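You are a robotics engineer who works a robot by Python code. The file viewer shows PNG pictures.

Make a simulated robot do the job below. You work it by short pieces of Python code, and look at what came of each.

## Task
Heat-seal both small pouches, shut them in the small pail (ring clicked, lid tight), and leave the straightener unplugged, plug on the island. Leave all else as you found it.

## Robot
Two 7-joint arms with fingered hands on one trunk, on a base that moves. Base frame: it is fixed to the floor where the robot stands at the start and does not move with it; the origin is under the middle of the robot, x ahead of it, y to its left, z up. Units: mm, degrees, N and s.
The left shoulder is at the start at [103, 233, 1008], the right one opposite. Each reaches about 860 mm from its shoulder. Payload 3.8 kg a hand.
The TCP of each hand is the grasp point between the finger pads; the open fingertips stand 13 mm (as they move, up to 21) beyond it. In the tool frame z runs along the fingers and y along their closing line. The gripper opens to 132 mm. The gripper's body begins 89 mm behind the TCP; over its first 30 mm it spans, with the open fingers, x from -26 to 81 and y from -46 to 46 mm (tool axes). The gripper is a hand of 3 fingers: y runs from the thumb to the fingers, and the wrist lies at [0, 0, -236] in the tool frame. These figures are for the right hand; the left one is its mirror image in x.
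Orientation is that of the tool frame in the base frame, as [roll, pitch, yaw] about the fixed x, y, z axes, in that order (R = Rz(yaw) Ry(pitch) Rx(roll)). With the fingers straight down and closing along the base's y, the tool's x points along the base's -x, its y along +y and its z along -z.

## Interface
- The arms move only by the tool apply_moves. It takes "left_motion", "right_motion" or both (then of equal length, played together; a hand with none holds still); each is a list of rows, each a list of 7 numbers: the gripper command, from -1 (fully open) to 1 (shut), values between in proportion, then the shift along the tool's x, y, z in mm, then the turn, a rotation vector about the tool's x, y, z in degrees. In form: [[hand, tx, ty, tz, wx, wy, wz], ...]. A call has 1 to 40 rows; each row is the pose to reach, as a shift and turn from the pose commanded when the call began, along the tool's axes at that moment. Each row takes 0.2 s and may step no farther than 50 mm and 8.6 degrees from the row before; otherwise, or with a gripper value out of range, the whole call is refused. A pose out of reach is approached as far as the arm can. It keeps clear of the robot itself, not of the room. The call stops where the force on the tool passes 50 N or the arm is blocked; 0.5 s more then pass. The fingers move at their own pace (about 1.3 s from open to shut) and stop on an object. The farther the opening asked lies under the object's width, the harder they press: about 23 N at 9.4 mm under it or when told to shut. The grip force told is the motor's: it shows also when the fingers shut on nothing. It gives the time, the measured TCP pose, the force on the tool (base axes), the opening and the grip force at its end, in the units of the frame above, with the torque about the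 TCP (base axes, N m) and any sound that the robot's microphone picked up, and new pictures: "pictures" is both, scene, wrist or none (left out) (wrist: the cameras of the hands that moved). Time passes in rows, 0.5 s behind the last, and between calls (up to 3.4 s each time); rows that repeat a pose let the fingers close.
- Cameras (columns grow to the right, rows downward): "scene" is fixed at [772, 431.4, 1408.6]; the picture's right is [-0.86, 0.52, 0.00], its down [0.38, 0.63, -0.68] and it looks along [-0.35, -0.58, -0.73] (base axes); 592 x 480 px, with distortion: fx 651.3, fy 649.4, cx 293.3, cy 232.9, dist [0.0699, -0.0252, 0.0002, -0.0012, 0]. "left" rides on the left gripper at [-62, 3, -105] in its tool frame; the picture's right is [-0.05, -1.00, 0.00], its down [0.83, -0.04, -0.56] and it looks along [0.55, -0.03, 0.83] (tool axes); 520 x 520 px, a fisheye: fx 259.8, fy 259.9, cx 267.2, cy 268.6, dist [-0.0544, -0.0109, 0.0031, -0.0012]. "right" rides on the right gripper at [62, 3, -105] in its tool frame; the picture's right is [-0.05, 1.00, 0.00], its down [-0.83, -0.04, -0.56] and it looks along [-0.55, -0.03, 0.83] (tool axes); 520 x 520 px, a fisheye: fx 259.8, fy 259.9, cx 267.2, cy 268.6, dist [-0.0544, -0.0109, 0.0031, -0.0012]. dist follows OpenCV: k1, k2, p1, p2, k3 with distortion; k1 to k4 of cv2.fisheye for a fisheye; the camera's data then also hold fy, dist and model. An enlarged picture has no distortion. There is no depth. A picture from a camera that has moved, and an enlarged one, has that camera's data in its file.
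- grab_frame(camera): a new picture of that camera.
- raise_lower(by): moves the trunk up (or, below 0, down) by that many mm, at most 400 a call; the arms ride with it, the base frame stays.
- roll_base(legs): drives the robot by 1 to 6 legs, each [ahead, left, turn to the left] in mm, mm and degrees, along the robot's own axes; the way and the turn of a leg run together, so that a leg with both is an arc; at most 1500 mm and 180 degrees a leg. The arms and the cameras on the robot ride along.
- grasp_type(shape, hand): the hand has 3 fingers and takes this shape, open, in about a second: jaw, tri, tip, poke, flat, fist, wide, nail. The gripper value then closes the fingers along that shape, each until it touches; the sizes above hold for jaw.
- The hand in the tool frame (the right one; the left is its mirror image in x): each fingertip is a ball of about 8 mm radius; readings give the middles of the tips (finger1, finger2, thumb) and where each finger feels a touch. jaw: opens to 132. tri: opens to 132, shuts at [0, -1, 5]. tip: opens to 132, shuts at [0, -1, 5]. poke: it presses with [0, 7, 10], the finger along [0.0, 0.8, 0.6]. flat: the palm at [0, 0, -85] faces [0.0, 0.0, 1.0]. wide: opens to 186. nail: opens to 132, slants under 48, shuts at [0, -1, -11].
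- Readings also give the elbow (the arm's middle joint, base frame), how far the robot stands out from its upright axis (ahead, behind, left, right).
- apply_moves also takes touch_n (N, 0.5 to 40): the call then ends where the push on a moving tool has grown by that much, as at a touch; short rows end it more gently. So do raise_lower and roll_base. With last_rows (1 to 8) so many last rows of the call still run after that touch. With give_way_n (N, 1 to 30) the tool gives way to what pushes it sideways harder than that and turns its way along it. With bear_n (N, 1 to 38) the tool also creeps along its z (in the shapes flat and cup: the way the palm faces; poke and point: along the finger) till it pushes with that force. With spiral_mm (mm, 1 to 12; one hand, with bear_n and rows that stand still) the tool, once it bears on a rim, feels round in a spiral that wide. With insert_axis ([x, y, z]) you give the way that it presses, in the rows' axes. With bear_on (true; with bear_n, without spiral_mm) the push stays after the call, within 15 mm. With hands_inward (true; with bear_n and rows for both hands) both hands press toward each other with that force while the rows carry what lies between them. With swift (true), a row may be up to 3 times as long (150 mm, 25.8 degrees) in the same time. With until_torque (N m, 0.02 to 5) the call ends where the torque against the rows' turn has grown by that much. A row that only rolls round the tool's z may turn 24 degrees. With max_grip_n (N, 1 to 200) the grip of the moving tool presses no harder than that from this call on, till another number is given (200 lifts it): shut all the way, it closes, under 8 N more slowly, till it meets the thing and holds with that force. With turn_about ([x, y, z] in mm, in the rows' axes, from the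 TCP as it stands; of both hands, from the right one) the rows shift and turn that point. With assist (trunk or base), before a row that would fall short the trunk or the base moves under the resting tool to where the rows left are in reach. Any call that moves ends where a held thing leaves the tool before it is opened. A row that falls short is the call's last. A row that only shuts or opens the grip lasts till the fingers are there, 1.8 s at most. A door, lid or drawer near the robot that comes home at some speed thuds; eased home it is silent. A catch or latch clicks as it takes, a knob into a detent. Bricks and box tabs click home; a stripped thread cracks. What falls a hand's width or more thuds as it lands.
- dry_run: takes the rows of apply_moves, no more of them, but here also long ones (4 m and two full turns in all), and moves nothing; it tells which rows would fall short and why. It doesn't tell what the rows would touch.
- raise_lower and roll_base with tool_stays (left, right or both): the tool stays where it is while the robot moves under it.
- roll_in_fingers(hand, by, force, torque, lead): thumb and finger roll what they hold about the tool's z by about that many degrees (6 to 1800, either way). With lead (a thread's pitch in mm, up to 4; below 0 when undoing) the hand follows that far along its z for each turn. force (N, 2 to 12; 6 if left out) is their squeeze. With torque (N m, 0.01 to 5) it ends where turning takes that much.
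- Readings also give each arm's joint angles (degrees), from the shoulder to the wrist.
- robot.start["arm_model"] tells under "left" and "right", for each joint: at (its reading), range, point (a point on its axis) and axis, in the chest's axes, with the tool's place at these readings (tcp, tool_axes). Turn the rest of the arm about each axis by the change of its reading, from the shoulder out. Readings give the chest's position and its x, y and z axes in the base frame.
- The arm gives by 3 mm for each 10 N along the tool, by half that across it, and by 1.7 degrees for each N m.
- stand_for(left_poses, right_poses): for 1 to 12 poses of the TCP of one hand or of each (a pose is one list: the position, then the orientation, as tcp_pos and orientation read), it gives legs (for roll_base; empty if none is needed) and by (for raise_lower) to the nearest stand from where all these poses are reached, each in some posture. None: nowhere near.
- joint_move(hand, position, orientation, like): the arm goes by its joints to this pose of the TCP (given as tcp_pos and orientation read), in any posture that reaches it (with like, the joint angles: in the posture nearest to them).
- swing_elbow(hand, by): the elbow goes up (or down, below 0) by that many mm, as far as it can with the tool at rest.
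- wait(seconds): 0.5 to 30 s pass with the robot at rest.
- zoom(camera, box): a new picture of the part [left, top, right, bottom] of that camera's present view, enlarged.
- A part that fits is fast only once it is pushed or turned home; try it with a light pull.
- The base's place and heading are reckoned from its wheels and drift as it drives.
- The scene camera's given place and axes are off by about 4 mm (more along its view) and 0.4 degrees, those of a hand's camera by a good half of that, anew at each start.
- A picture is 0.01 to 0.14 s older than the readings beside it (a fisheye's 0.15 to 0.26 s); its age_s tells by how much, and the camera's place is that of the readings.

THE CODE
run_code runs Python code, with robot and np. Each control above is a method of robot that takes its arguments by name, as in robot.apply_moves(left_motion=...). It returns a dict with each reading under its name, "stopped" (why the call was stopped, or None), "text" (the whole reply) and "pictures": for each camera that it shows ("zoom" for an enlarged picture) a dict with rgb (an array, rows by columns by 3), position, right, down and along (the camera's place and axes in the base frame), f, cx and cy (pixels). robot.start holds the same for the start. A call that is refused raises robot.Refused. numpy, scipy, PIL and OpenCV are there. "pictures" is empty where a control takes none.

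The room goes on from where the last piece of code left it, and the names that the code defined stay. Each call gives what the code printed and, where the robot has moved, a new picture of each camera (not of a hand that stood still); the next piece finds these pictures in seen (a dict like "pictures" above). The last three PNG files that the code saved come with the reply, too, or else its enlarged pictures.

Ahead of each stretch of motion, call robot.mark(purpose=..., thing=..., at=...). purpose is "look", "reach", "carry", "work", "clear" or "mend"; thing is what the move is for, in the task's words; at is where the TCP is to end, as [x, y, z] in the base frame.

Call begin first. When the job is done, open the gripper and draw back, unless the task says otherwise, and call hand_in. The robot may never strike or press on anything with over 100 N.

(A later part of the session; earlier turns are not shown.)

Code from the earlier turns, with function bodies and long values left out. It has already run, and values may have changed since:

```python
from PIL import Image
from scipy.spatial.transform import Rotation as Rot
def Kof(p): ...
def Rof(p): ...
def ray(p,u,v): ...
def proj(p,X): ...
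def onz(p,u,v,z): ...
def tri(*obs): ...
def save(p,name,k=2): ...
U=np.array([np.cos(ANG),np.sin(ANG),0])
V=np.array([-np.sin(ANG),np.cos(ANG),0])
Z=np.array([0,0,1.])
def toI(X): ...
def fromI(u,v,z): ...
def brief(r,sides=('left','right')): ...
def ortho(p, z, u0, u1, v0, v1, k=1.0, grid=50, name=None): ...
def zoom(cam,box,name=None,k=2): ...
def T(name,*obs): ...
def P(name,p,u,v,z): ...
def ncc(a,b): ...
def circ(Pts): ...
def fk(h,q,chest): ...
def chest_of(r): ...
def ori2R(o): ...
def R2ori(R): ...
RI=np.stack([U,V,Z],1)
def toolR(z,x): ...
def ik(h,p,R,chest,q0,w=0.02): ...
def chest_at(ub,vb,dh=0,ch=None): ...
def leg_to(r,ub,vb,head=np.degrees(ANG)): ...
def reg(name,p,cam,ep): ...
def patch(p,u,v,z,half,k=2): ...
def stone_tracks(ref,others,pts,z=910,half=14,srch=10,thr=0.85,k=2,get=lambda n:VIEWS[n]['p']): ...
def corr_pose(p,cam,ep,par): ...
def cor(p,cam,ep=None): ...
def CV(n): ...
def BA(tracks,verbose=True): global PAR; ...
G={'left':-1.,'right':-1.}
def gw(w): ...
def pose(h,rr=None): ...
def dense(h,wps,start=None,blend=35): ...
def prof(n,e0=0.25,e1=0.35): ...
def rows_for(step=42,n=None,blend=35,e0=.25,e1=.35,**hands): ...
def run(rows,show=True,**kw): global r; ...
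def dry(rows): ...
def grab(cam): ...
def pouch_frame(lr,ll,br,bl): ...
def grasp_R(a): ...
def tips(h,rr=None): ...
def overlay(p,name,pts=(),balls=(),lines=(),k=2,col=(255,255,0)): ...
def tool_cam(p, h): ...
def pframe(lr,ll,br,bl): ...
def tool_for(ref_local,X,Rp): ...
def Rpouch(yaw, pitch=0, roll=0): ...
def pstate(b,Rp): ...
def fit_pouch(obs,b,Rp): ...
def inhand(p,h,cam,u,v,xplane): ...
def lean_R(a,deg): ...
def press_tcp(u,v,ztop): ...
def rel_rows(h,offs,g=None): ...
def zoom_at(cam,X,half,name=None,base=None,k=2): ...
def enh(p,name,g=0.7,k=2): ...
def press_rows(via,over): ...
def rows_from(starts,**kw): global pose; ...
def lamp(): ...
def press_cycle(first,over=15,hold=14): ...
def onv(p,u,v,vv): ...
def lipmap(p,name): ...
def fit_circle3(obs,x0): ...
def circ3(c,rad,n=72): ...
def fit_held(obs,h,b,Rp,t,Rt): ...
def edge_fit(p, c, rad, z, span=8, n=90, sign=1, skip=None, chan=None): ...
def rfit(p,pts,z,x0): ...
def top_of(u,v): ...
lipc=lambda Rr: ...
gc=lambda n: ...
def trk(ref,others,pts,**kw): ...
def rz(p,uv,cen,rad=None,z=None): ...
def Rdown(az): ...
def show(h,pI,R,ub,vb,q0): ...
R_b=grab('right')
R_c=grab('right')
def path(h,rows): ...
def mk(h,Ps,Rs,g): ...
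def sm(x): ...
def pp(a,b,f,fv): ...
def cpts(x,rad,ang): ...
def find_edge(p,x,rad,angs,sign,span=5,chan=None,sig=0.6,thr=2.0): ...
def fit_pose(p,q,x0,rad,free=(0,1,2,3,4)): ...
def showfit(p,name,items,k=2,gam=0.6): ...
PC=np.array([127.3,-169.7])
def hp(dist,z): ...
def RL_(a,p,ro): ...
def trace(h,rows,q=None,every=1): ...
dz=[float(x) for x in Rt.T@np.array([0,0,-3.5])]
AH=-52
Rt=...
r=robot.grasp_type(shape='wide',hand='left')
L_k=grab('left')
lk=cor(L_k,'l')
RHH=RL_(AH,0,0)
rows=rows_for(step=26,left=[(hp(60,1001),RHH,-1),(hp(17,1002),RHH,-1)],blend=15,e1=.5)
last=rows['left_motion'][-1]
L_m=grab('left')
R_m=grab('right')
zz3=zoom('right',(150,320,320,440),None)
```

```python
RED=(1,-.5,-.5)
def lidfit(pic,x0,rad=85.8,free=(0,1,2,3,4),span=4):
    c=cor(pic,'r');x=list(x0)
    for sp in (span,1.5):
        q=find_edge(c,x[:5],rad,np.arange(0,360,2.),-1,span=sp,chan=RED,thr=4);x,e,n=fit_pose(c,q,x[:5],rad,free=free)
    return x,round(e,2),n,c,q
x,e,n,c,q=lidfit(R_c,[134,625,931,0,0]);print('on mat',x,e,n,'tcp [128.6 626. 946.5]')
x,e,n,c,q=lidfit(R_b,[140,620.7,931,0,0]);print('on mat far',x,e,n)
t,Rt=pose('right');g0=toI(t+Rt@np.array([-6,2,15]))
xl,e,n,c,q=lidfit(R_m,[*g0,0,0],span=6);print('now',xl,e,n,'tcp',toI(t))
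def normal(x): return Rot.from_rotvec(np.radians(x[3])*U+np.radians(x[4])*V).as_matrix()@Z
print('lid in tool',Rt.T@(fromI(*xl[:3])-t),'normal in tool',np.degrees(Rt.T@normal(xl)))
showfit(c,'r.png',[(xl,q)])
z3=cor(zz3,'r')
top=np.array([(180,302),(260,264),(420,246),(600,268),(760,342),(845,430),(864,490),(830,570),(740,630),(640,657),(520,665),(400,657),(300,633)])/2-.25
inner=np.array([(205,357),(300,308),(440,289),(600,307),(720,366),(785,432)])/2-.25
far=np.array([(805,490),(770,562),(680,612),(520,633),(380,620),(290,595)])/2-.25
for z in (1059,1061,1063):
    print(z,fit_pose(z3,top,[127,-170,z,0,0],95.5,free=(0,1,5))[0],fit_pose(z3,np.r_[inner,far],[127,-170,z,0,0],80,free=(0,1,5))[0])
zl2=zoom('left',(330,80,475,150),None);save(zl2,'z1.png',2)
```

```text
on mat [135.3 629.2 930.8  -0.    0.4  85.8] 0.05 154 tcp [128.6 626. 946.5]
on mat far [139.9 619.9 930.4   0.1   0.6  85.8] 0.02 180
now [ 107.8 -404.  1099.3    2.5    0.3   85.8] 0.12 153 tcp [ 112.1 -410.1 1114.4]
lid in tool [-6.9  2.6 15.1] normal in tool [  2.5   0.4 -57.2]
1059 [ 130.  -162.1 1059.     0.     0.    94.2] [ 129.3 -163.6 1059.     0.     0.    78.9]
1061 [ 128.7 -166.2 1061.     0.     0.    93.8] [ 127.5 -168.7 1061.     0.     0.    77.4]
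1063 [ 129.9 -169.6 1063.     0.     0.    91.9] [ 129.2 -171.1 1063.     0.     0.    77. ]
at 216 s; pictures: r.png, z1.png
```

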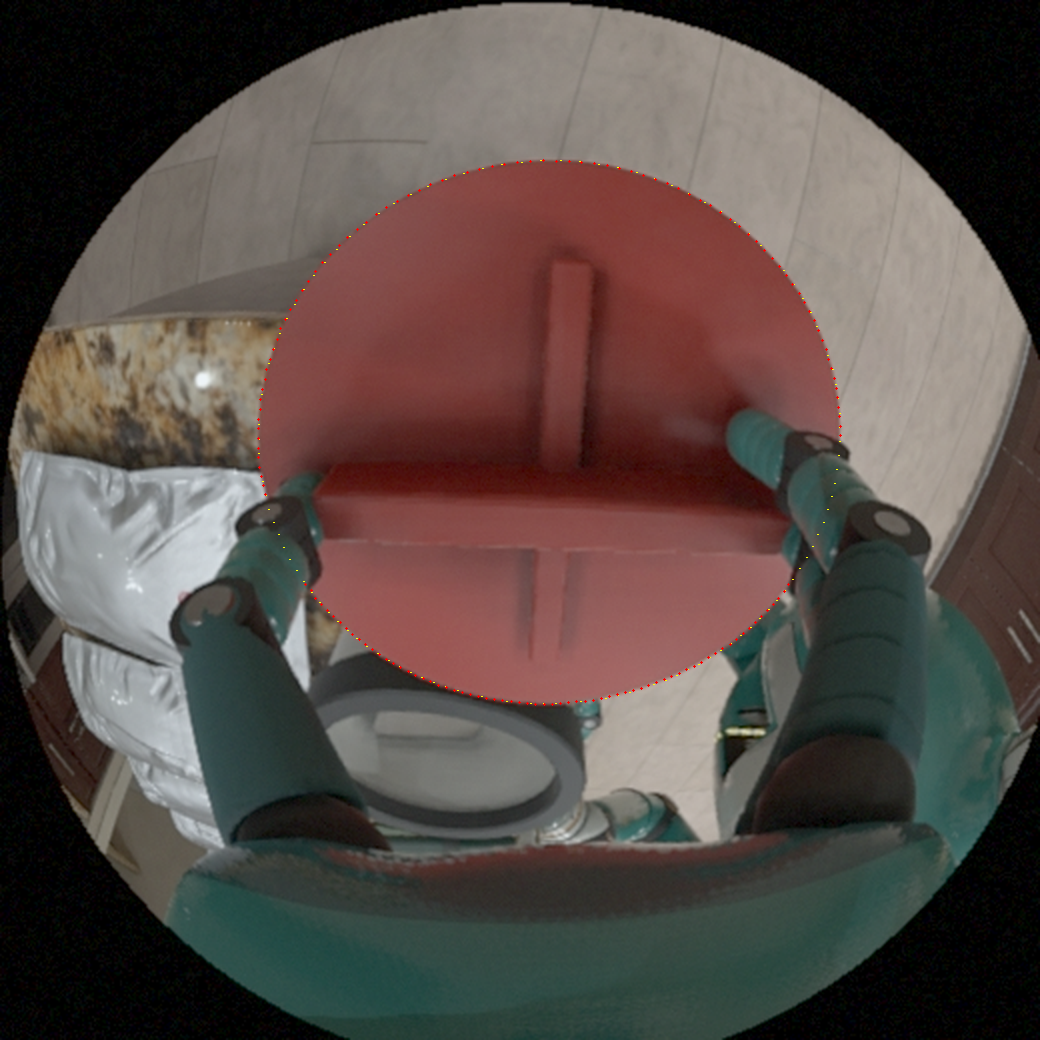

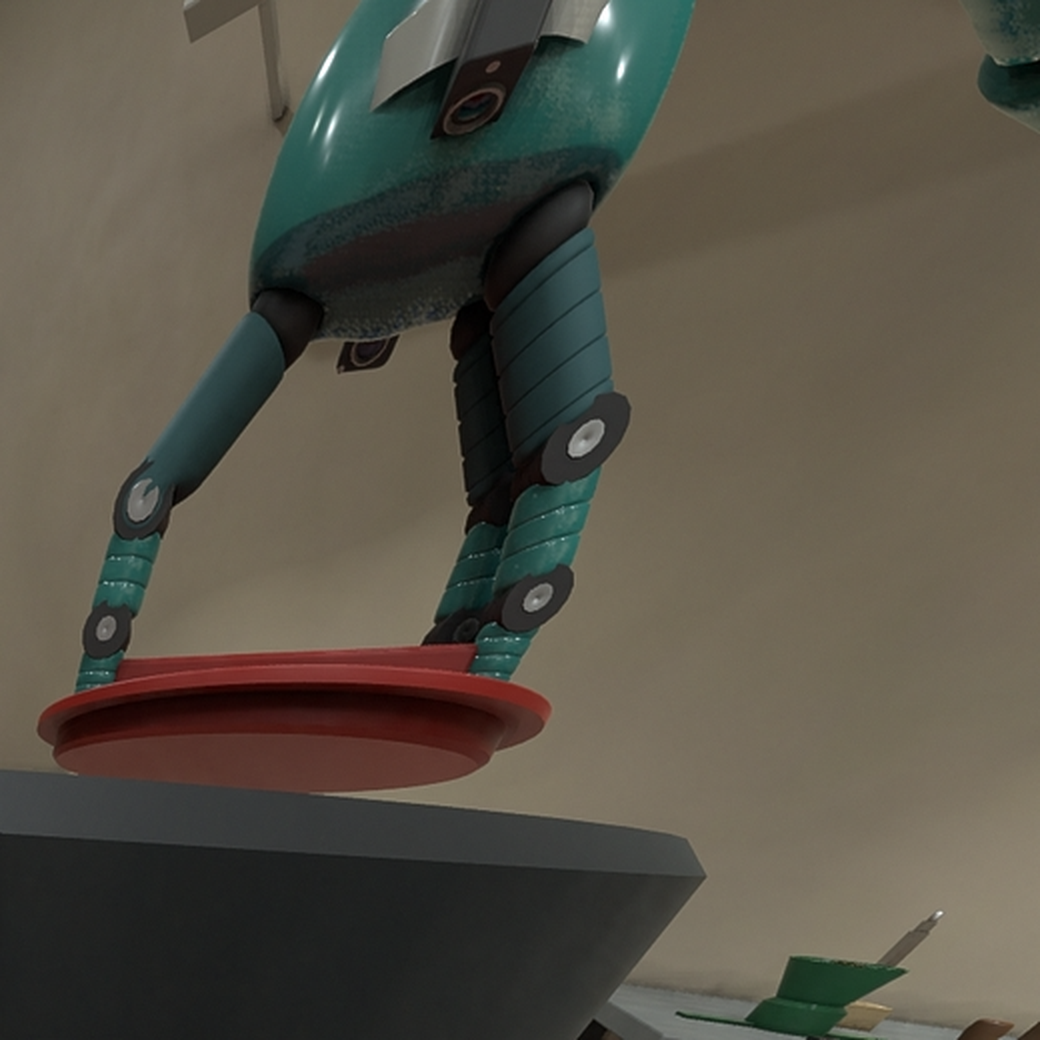

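```python
LT=np.array([-6.9,2.7,15.1]);nT=np.array([np.radians(2.9),np.radians(0.4),-1]);nT/=np.linalg.norm(nT)
def lid_pose(cI,az):
    R0=Rdown(az);n=R0@nT;ax=np.cross(n,Z);R=Rot.from_rotvec(ax/np.linalg.norm(ax)*np.arcsin(np.linalg.norm(ax))).as_matrix()@R0
    return fromI(*cI)-R@LT,R
RC=np.array([128.3,-168.5])
p1,R1=lid_pose((*RC,1096),316);p2,R2=lid_pose((*RC,1085),320)
robot.mark(purpose='carry',thing='lid',at=[float(x) for x in lid_pose((*RC,1068),320)[0]])
rows=rows_for(step=38,right=[(p1-V*25,R1,G['right']),(p2,R2,G['right'])],blend=20,e1=.5)
dry(rows)
run(rows,pictures='none');brief(r,['left'])
R_n=grab('right');L_n=grab('left');save(R_n,'r.png');save(L_n,'l.png')
```

```text
9 rows: every row is in reach
right fingertips at the last pose, as now bent (base frame): [[453.0, -534.0, 1095.0], [432.0, -516.0, 1096.0], [560.0, -485.0, 1095.0]]
t 218.4 stopped None
right I [ 133.4 -170.5 1099.6] pos [500.5, -503.9, 1099.6] ori [179.4, -2.8, -71.0] F [0.0, 1.0, -1.3] T [0.0, -0.02, 0.01] w 110.4 gf 17.8 
   q [101.1, 46.9, -64.0, 94.3, 100.1, -103.2, -159.3] elbow [   4.1 -427.4 1268. ]
base [161.5, -193.8, -31.1] chest [147.1, -186.2, 1183.8] trunk [-481.0, 1.0]
  > left_touch: [[-12.2, 83.1, -11.1], [11.7, 82.0, -11.6], [0.5, -58.1, -48.9]]
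  > right_touch: [[7.7, 58.6, 16.1], [-9.9, 61.5, 1.8], [-1.5, -56.8, -1.3]]
t 218.4 stopped None
left I [ 118.6 -155.6 1002.5] pos [495.6, -483.4, 1002.5] ori [-153.6, 89.5, 123.2] F [0.7, 1.3, 0.7] T [0.01, -0.01, 0.05] w 171.8 gf 5.0 
   q [20.8, 18.5, -34.9, 121.2, -153.9, 28.9, -90.0] elbow [-206.1  239.1  884.6]
base [161.5, -193.8, -31.1] chest [147.1, -186.2, 1183.8] trunk [-481.0, 1.0]
at 218 s; pictures: scene, right, r.png, l.png
```

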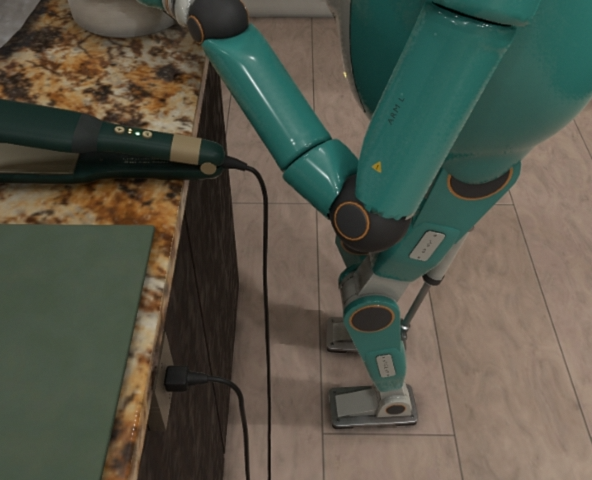

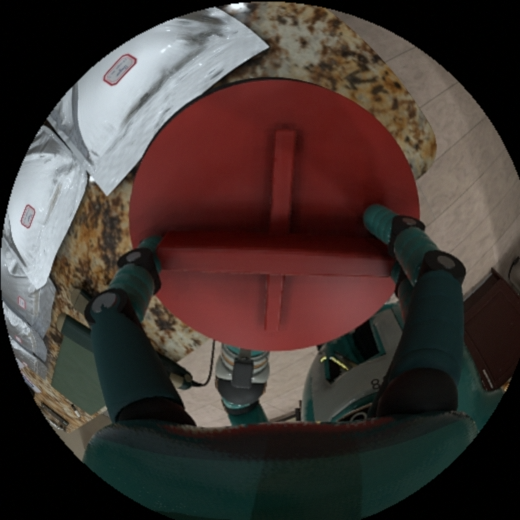

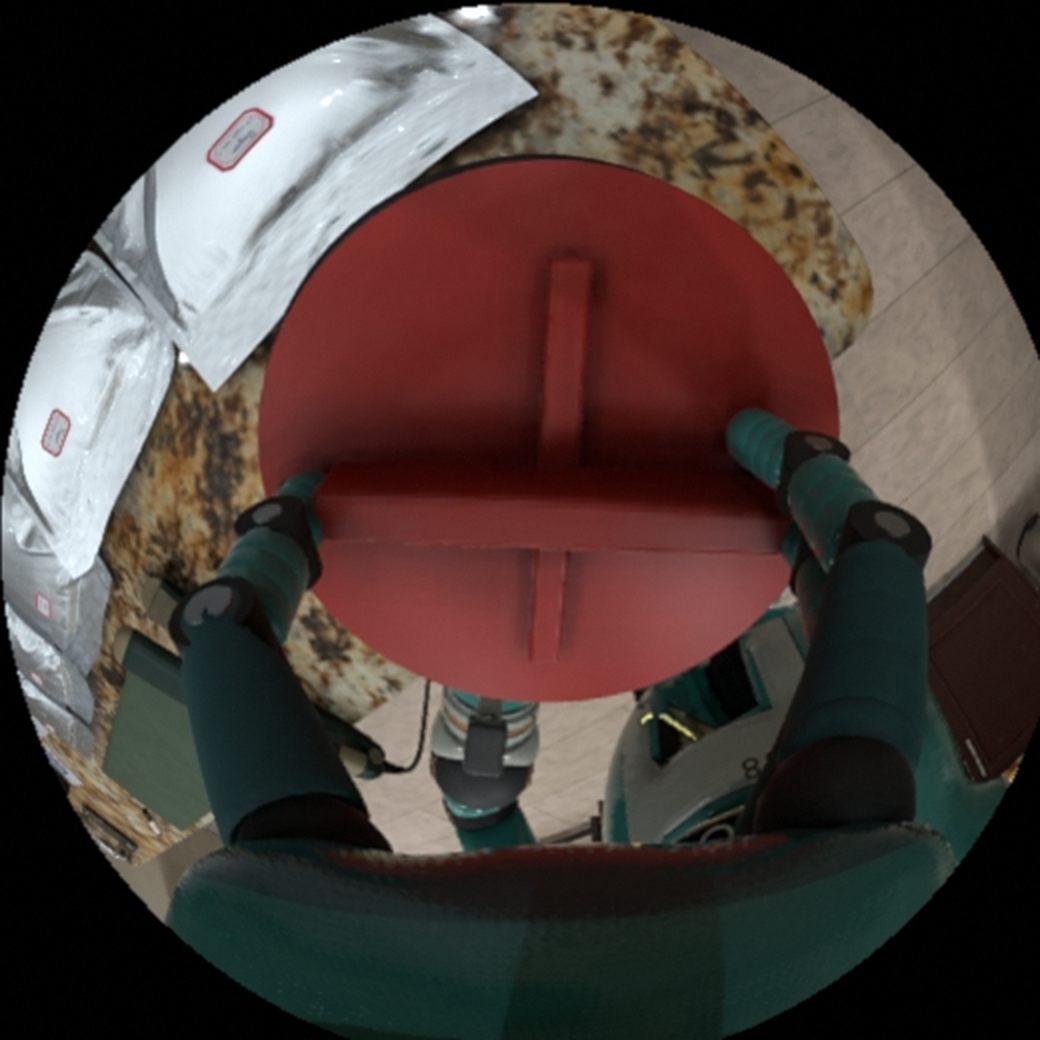

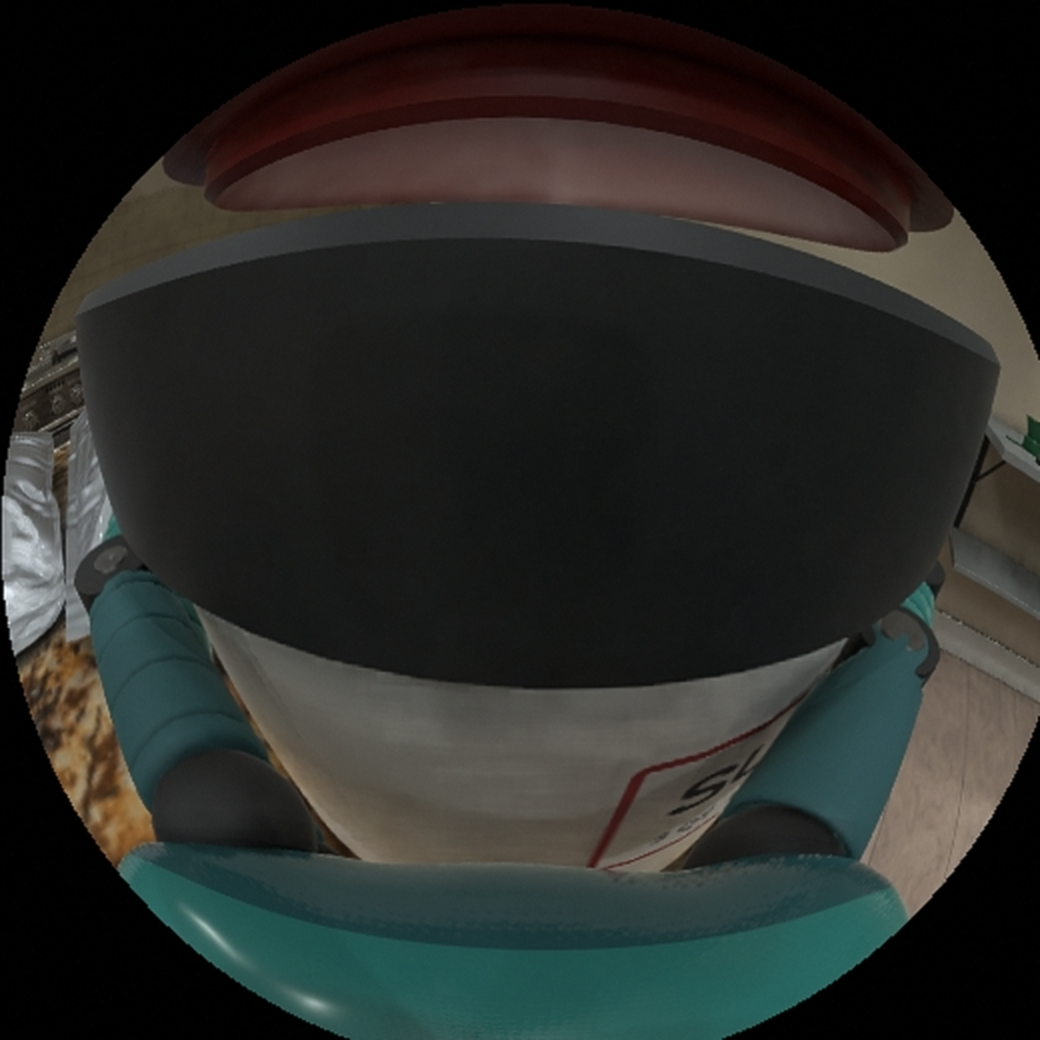

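```python
ln=cor(L_n,'l');cam=toI(ln['position']);print('cam',cam)
def tang(a,b,rad):
    an=[]
    for u,v in (a,b):
        o,d=ray(ln,u/2-.25,v/2-.25);an.append(np.arctan2(d@V,d@U))
    m=np.mean(an);h=abs(an[0]-an[1])/2;D=rad/np.sin(h);return cam[:2]+D*np.array([np.cos(m),np.sin(m)]),round(np.degrees(m),2),round(D,1)
print('ring',tang((74,320),(1000,368),97.2));print('flange',tang((162,167),(954,215),85.8));print('plug',tang((204,193),(911,232),76))
t,Rt=pose('right');xl,e,n,c,q=lidfit(R_n,[*toI(t+Rt@LT),0,0]);print('lid',xl,e,n)
zz=zoom('right',(125,65,345,175),None);Image.fromarray(np.clip((zz['rgb']/255.)**0.55*255,0,255).astype('uint8')).resize((1040,1040),Image.LANCZOS).save('z1.png')
zl=zoom('left',(70,40,190,160),None);Image.fromarray(np.clip((zl['rgb']/255.)**0.55*255,0,255).astype('uint8')).resize((780,780),Image.LANCZOS).save('z2.png')
zc=cor(zz,'r')
q=find_edge(zc,[128.3,-168.5,1058.5,0,0],97.2,np.arange(-50,50,1.),+1,span=3);print(len(q))
xg,e,n=fit_pose(zc,q,[128.3,-168.5,1058.5,0,0],97.2,free=(0,1));print('ring by right cam',xg,e,n)
showfit(zc,'z1.png',[(xg,q)])
```

```text
cam [  53.4  -74.8 1062. ]
ring (array([ 127.5, -171.9]), np.float64(-52.65), np.float64(122.2))
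flange (array([ 126.1, -175.4]), np.float64(-54.15), np.float64(124.2))
plug (array([ 124.8, -173.9]), np.float64(-54.24), np.float64(122.2))
lid [ 128.  -168.9 1084.5   -0.7    0.1   85.8] 0.11 151
75
ring by right cam [ 126.7 -165.2 1058.5    0.     0.    97.2] 0.20399787295660587 75
at 218 s; pictures: z2.png, z1.png
```

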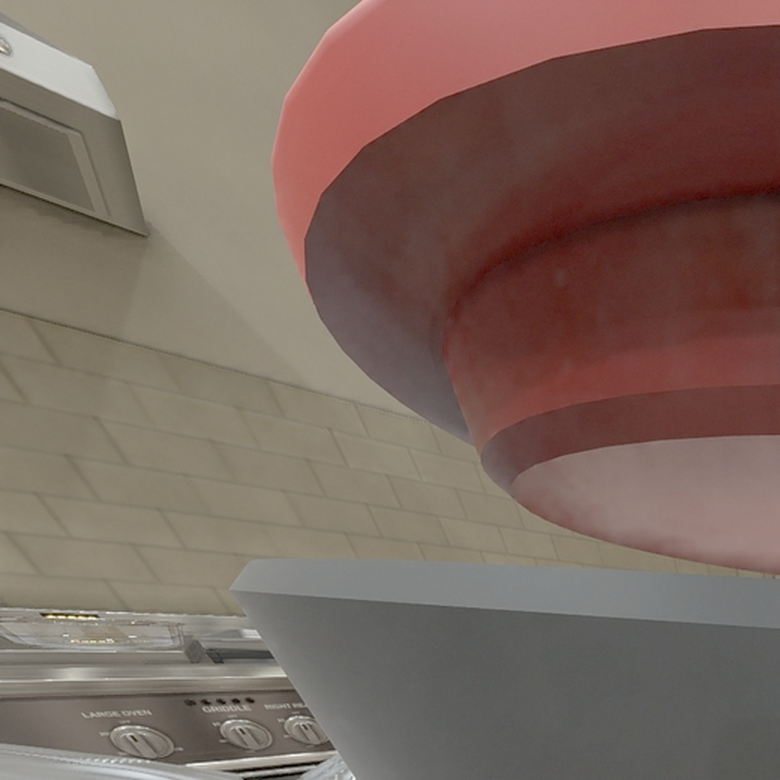

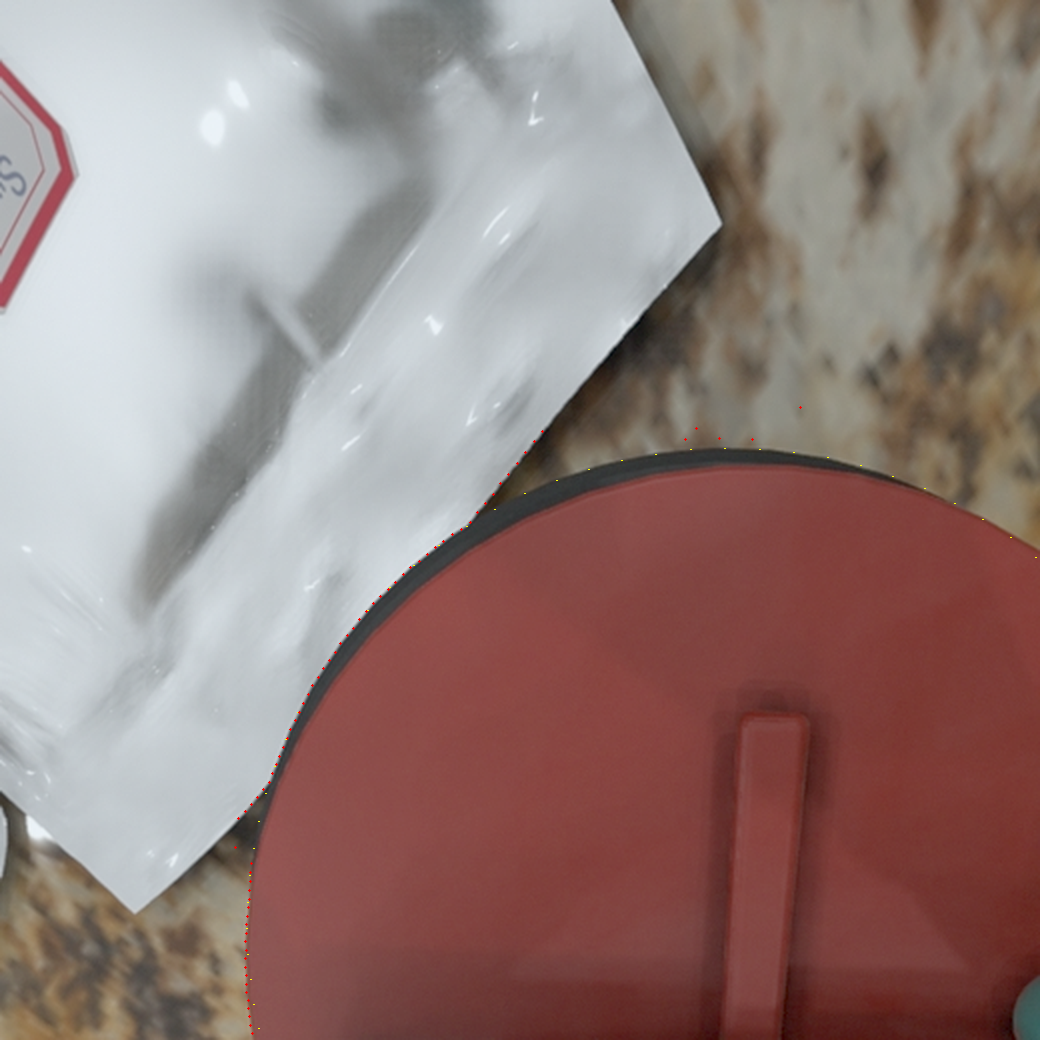

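```python
t,Rt=pose('right');d=U*0.7+V*3.3
Rfix=Rot.from_rotvec(np.radians(0.3)*U).as_matrix()@Rt
Ps=[t+d*min(1,(i+1)/1.5)-Z*z for i,z in enumerate((3,7,11,14,17,20,23,26))]
run({'right_motion':mk('right',Ps,[Rfix]*len(Ps),G['right'])},touch_n=3,pictures='none');brief(r,['left'])
R_o=grab('right');L_o=grab('left');save(R_o,'r.png');save(L_o,'l.png')
t,Rt=pose('right');xl,e,n,c,q=lidfit(R_o,[*toI(t+Rt@LT),0,0]);print('lid',xl,e,n)
```

```text
t 219.9 stopped stopped in row 5 (right hand): the force on the tool changed by as much as was asked; the commanded pose now lies on the row's line, as far along as the tool got
right I [ 135.2 -167.  1091.5] pos [503.8, -501.8, 1091.5] ori [179.6, -2.5, -71.2] F [-0.2, 0.3, 0.0] T [-0.04, 0.09, 0.02] w 110.5 gf 18.0 
   q [100.0, 46.4, -64.2, 94.6, 99.2, -102.1, -159.0] elbow [   7.8 -428.5 1265.8]
base [161.5, -193.8, -31.1] chest [146.9, -186.2, 1183.8] trunk [-481.0, 1.0]
  > left_touch: [[-11.7, 83.1, -12.0], [10.6, 84.0, -11.4], [0.0, -57.3, -49.2]]
  > right_touch: [[6.7, 58.0, 16.1], [-10.4, 61.7, 2.1], [-1.7, -57.5, -0.9]]
t 219.9 stopped stopped in row 5 (right hand): the force on the tool changed by as much as was asked; the commanded pose now lies on the row's line, as far along as the tool got
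left I [ 118.4 -155.6 1002.4] pos [495.4, -483.3, 1002.4] ori [-157.2, 89.6, 119.5] F [0.1, 2.4, 0.8] T [0.01, 0.0, 0.02] w 169.3 gf 4.8 
   q [20.8, 18.5, -35.0, 121.2, -153.9, 28.9, -90.0] elbow [-205.9  238.2  880.6]
base [161.5, -193.8, -31.1] chest [146.9, -186.2, 1183.8] trunk [-481.0, 1.0]
lid [ 128.3 -166.3 1073.8   -0.2   -0.3   85.8] 0.08 153
at 220 s; pictures: scene, right, left, r.png, l.png
```

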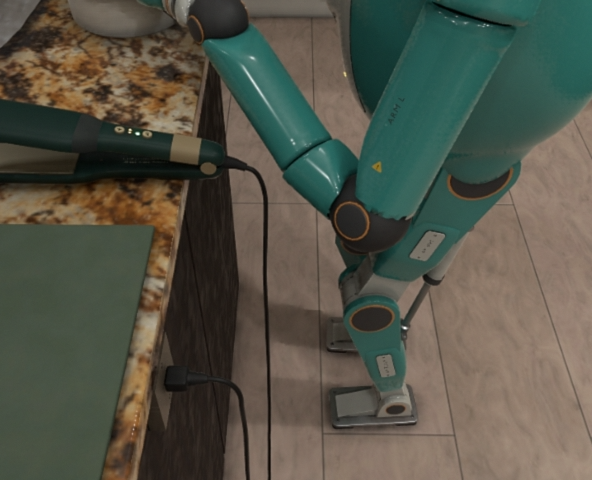

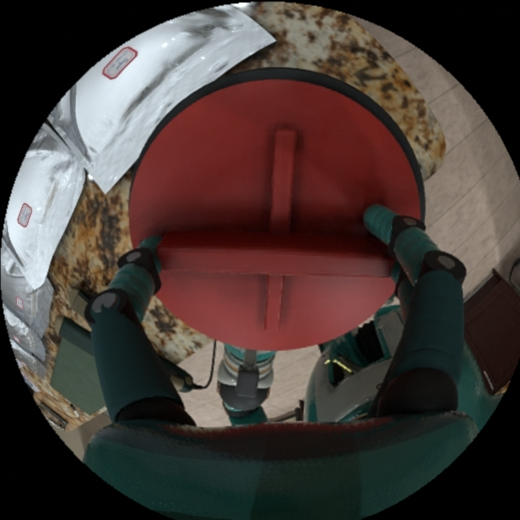

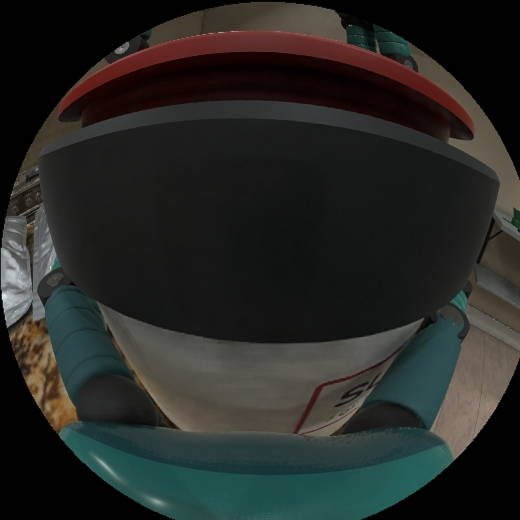

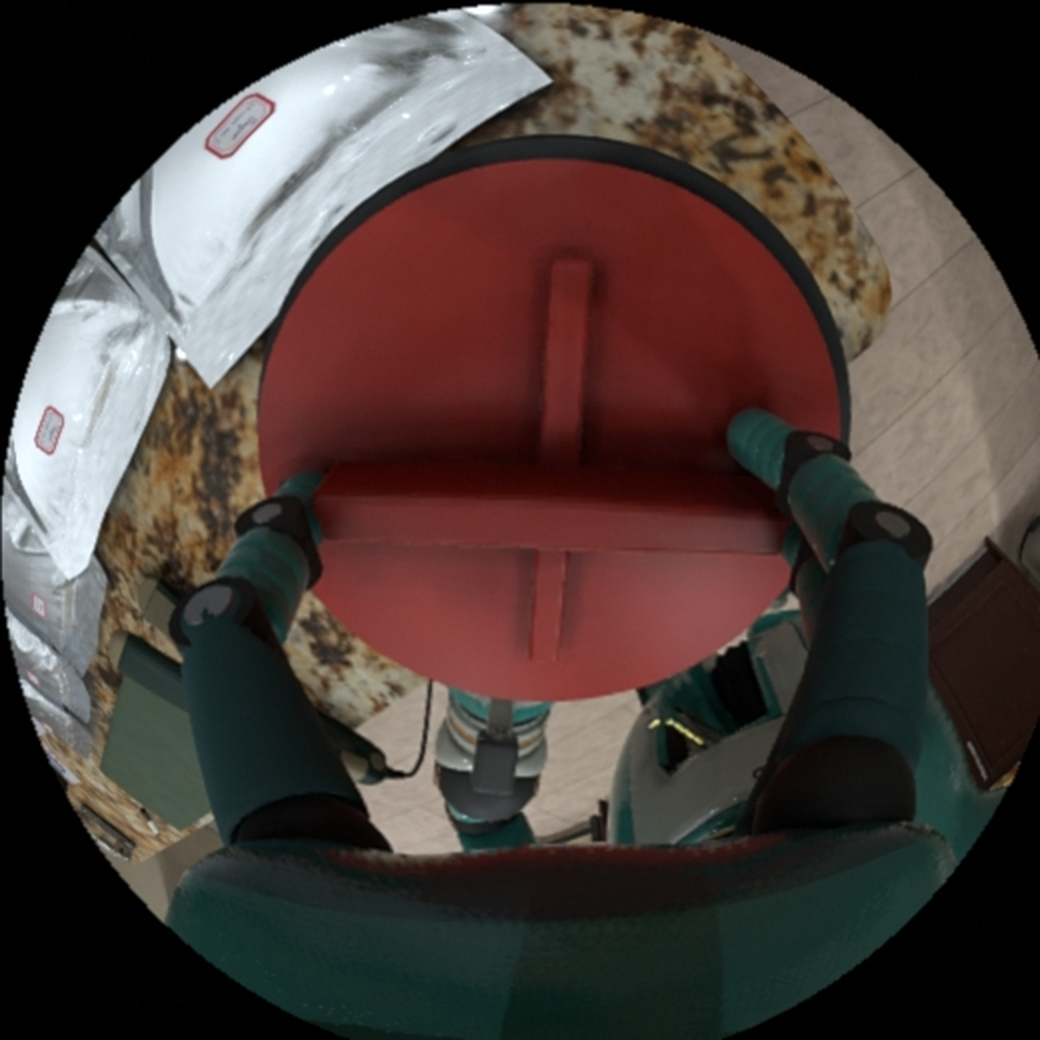

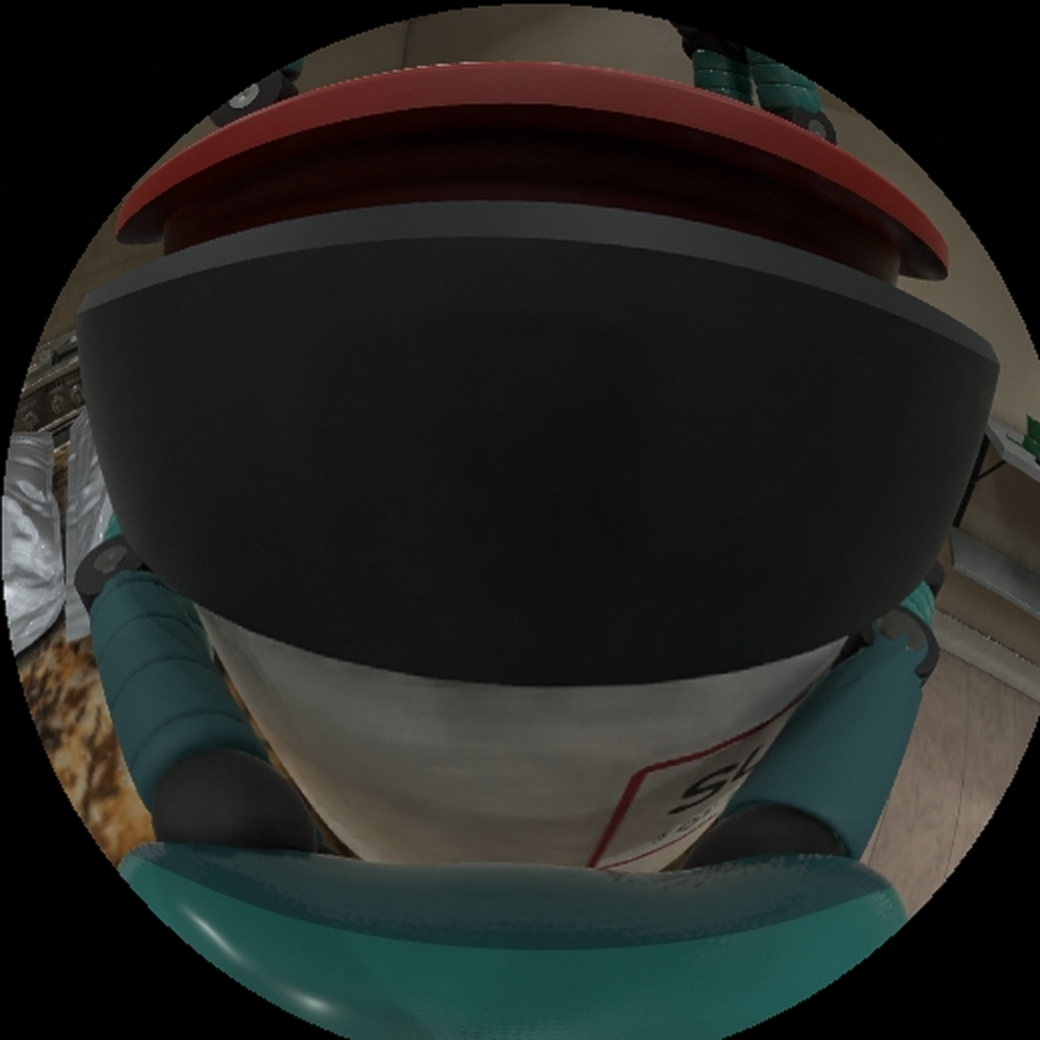

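```python
ln=cor(L_o,'l');cam=toI(ln['position']);print('cam',cam)
rg=tang((76,320),(1000,368),97.2);fl=tang((116,235),(949,268),85.8);print('ring',rg,'flange',fl,'plug',tang((163,240),(900,275),76.5))
def zon(u,v,cen,rad):
    o,d=ray(ln,u/2-.25,v/2-.25);o=toI(o);d=RI.T@d;a=d[:2]@d[:2];b=2*d[:2]@(o[:2]-cen);c=(o[:2]-cen)@(o[:2]-cen)-rad**2
    s=(-b-np.sqrt(max(b*b-4*a*c,0)))/2/a;return round(o[2]+s*d[2],1)
print('ring top',zon(500,201,rg[0],95),'chamfer',zon(500,237,rg[0],97.2),'skirt',zon(560,686,rg[0],97.2))
print('flange under',zon(510,103,fl[0],85.8),'top',zon(510,61,fl[0],85.8),'left',zon(119,240,fl[0],85.8),'right',zon(947,277,fl[0],85.8))
ln0=ln;ln=cor(L_n,'l');cam=toI(ln['position']);f0=tang((162,167),(954,215),85.8)
print('hover: plug chamfer top',zon(530,96,f0[0],76.5),'bottom',zon(530,117,f0[0],74.5),'flange under tip',zon(165,177,f0[0],85.8),zon(951,226,f0[0],85.8));ln=ln0
c=cor(R_o,'r');q=find_edge(c,[127.5,-166.5,1058.5,0,0],97.2,np.arange(-115,30,1.5),+1,span=3);print('ring by right cam',fit_pose(c,q,[127.5,-166.5,1058.5,0,0],97.2,free=(0,1)),fit_pose(c,q,[127.5,-166.5,1058.5,0,0],97.2,free=(0,1,2)))
```

```text
cam [  53.2  -74.7 1062. ]
ring (array([ 127.3, -172.2]), np.float64(-52.8), np.float64(122.4)) flange (array([ 127.5, -168. ]), np.float64(-51.49), np.float64(119.2)) plug (array([ 126.8, -167.2]), np.float64(-51.53), np.float64(118.2))
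ring top 1063.9 chamfer 1061.8 skirt 1031.6
flange under 1071.7 top 1075.3 left 1070.1 right 1070.5
hover: plug chamfer top 1076.8 bottom 1074.8 flange under tip 1078.8 1079.6
ring by right cam (array([ 126.5, -168.5, 1058.5,    0. ,    0. ,   97.2]), np.float64(0.0673717583622988), 94) (array([ 126.5, -168.5, 1058.6,    0. ,    0. ,   97.2]), np.float64(0.07068228542541277), 94)
at 220 s; pictures: none, as the robot has not moved
```

```python
t,Rt=pose('right');d=U*-1.3+V*-2.5
rows=rel_rows('right',[d*.5,d,d,d])
run(rows,bear_n=6,pictures='none');brief(r,['left'])
def lidstate(tag=''):
    global R_p,L_p
    R_p=grab('right');L_p=grab('left');t,Rt=pose('right');xl,e,n,c,q=lidfit(R_p,[*toI(t+Rt@LT),0,0])
    az=np.degrees(np.arctan2(Rt[:,0]@V,Rt[:,0]@U));x0=[xl[0],xl[1],1058.5,0,0]
    q=find_edge(c,x0,97.2,az+np.arange(-85,85,1.5),+1,span=3.5,thr=1.5);xg,e2,n2=fit_pose(c,q,x0,97.2,free=(0,1,2))
    print(tag,'az',round(az,1),'lid',xl,e,n,'| ring',xg[:3],round(e2,2),n2,'| lid-ring',xl[:3]-xg[:3],'| in tool',Rt.T@(fromI(*xl[:3])-t));return xl,xg
xl,xg=lidstate();save(L_p,'l.png')
```

```text
t 221.1 stopped None
right I [ 132.6 -170.3 1088.9] pos [499.9, -503.2, 1088.9] ori [179.4, -2.5, -71.2] F [-0.4, 0.4, 4.8] T [-0.06, 0.16, 0.02] w 110.5 gf 18.0 
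   q [99.8, 46.7, -64.2, 95.0, 99.3, -102.3, -158.9] elbow [   9.  -426.8 1263. ]
base [161.5, -193.8, -31.1] chest [146.8, -186.0, 1183.8] trunk [-481.0, 1.0]
  > left_mean force: [0.67, 1.13, 0.33]
  > left_touch: [[-12.6, 83.4, -11.8], [11.3, 83.2, -11.6], [-0.5, -57.6, -49.0]]
  > right_mean force: [0.46, 0.2, 5.62]
  > right_touch: [[7.2, 57.9, 15.4], [-10.7, 62.4, 2.9], [-1.7, -56.2, -0.9]]
t 221.1 stopped None
left I [ 118.4 -155.5 1002.3] pos [495.5, -483.2, 1002.3] ori [-154.0, 89.6, 122.6] F [1.1, 2.0, 1.3] T [0.04, -0.03, 0.01] w 168.9 gf 4.9 
   q [20.8, 18.6, -35.0, 121.1, -153.8, 28.8, -90.0] elbow [-205.9  238.2  880.6]
base [161.5, -193.8, -31.1] chest [146.8, -186.0, 1183.8] trunk [-481.0, 1.0]
 az -39.9 lid [ 128.4 -168.  1074.5   -0.4   -0.3   85.8] 0.09 152 | ring [ 127.8 -167.8 1059.3] 0.07 111 | lid-ring [ 0.6 -0.2 15.2] | in tool [-5.2  0.8 14.2]
at 221 s; pictures: scene, left, l.png
```

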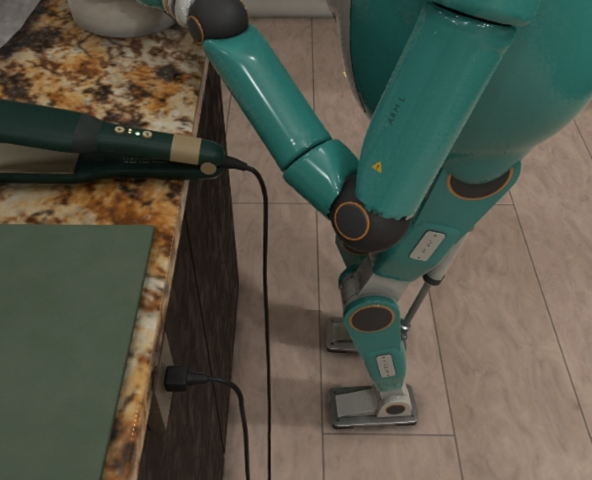

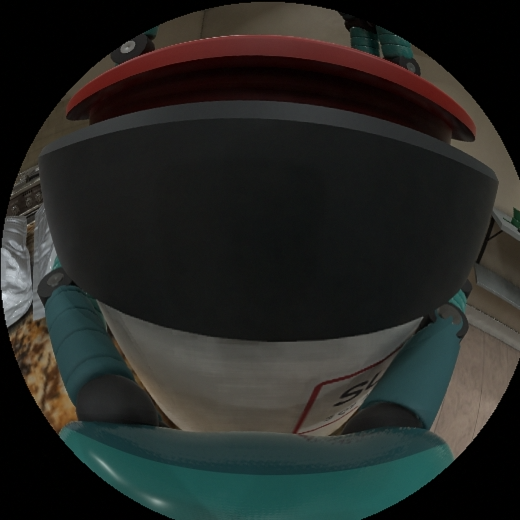

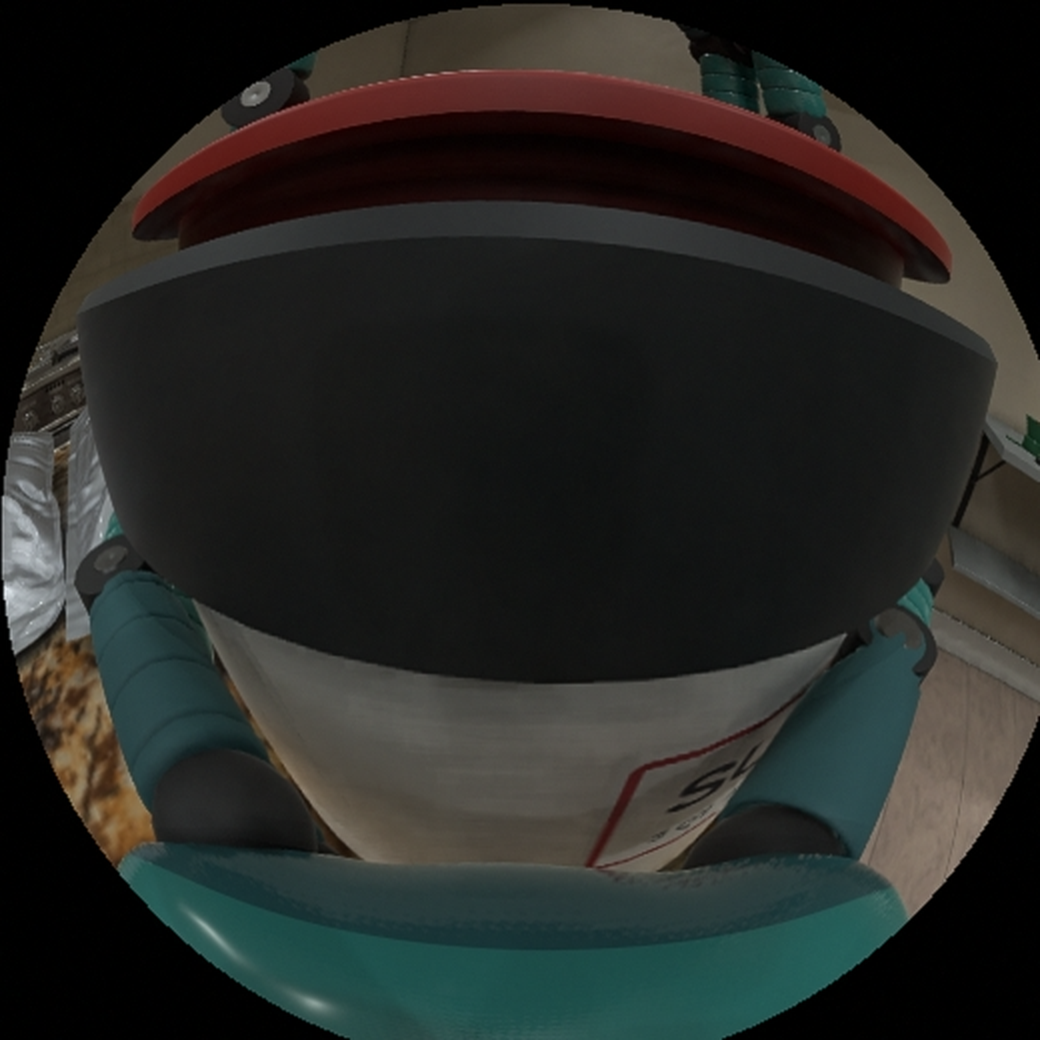

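```python
LT=np.array([-6.6,2.4,15.0])
def screw(total,step=8.4,first=(3,6),**kw):
    t,Rt=pose('right');a=Rt.T@(-Z);th=list(np.cumsum(first))
    while th[-1]+step<total-4: th.append(th[-1]+step)
    th+= [max(th[-1]+1,total-3),total] if total-th[-1]>step*.9 else [total]
    rows={'right_motion':[[G['right'],0,0,0]+[float(x) for x in a*x_] for x_ in th]}
    print(len(th),'rows',np.max(np.diff(th)).round(1))
    return rows
robot.mark(purpose='work',thing='lid',at=[float(x) for x in pose('right')[0]-Z*6])
rows=screw(318)
print(robot.dry_run(**rows)['text'])
run(rows,turn_about=[float(x) for x in LT],bear_n=8,until_torque=0.8,pictures='none');brief(r,['left'])
xl,xg=lidstate();save(L_p,'l.png');save(R_p,'r.png')
```

```text
39 rows 8.4
every row is in reach
right fingertips at the last pose, as now bent (base frame): [[485.0, -557.0, 1081.0], [457.0, -556.0, 1081.0], [532.0, -448.0, 1081.0]]
t 229.3 stopped None
right I [ 132.1 -166.3 1083.8] pos [501.5, -499.6, 1083.8] ori [179.4, -3.2, -28.9] F [-2.7, -2.9, 5.7] T [-0.06, -0.02, 0.15] w 106.1 gf 7.2 
   q [108.6, 50.7, -78.1, 97.6, 105.5, -90.0, 157.8] elbow [  -6.2 -434.3 1306.1]
base [161.5, -193.8, -31.1] chest [146.3, -186.1, 1183.8] trunk [-481.0, 1.0]
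  > left_touch: [[-11.9, 83.6, -8.9], [10.7, 82.0, -7.3], [0.0, -57.8, -48.5]]
  > right_touch: [[6.8, 58.9, 13.5], [-11.0, 62.7, 3.8], [-3.2, -62.5, 5.6]]
t 229.3 stopped None
left I [ 119.3 -156.1 1001.2] pos [495.9, -484.2, 1001.2] ori [-152.8, 89.7, 123.7] F [1.2, 4.0, -0.8] T [0.0, 0.03, -0.02] w 169.7 gf 4.9 
   q [20.8, 18.9, -34.9, 121.3, -153.5, 28.7, -90.0] elbow [-208.   239.5  883.9]
base [161.5, -193.8, -31.1] chest [146.3, -186.1, 1183.8] trunk [-481.0, 1.0]
 az 2.4 lid [ 125.5 -169.8 1069.1    0.4   -0.8   85.8] 0.08 156 | ring [ 125.2 -169.7 1058.1] 0.14 109 | lid-ring [ 0.3 -0.1 11. ] | in tool [-7.5  3.  14.4]
at 229 s; pictures: scene, right, l.png, r.png
```

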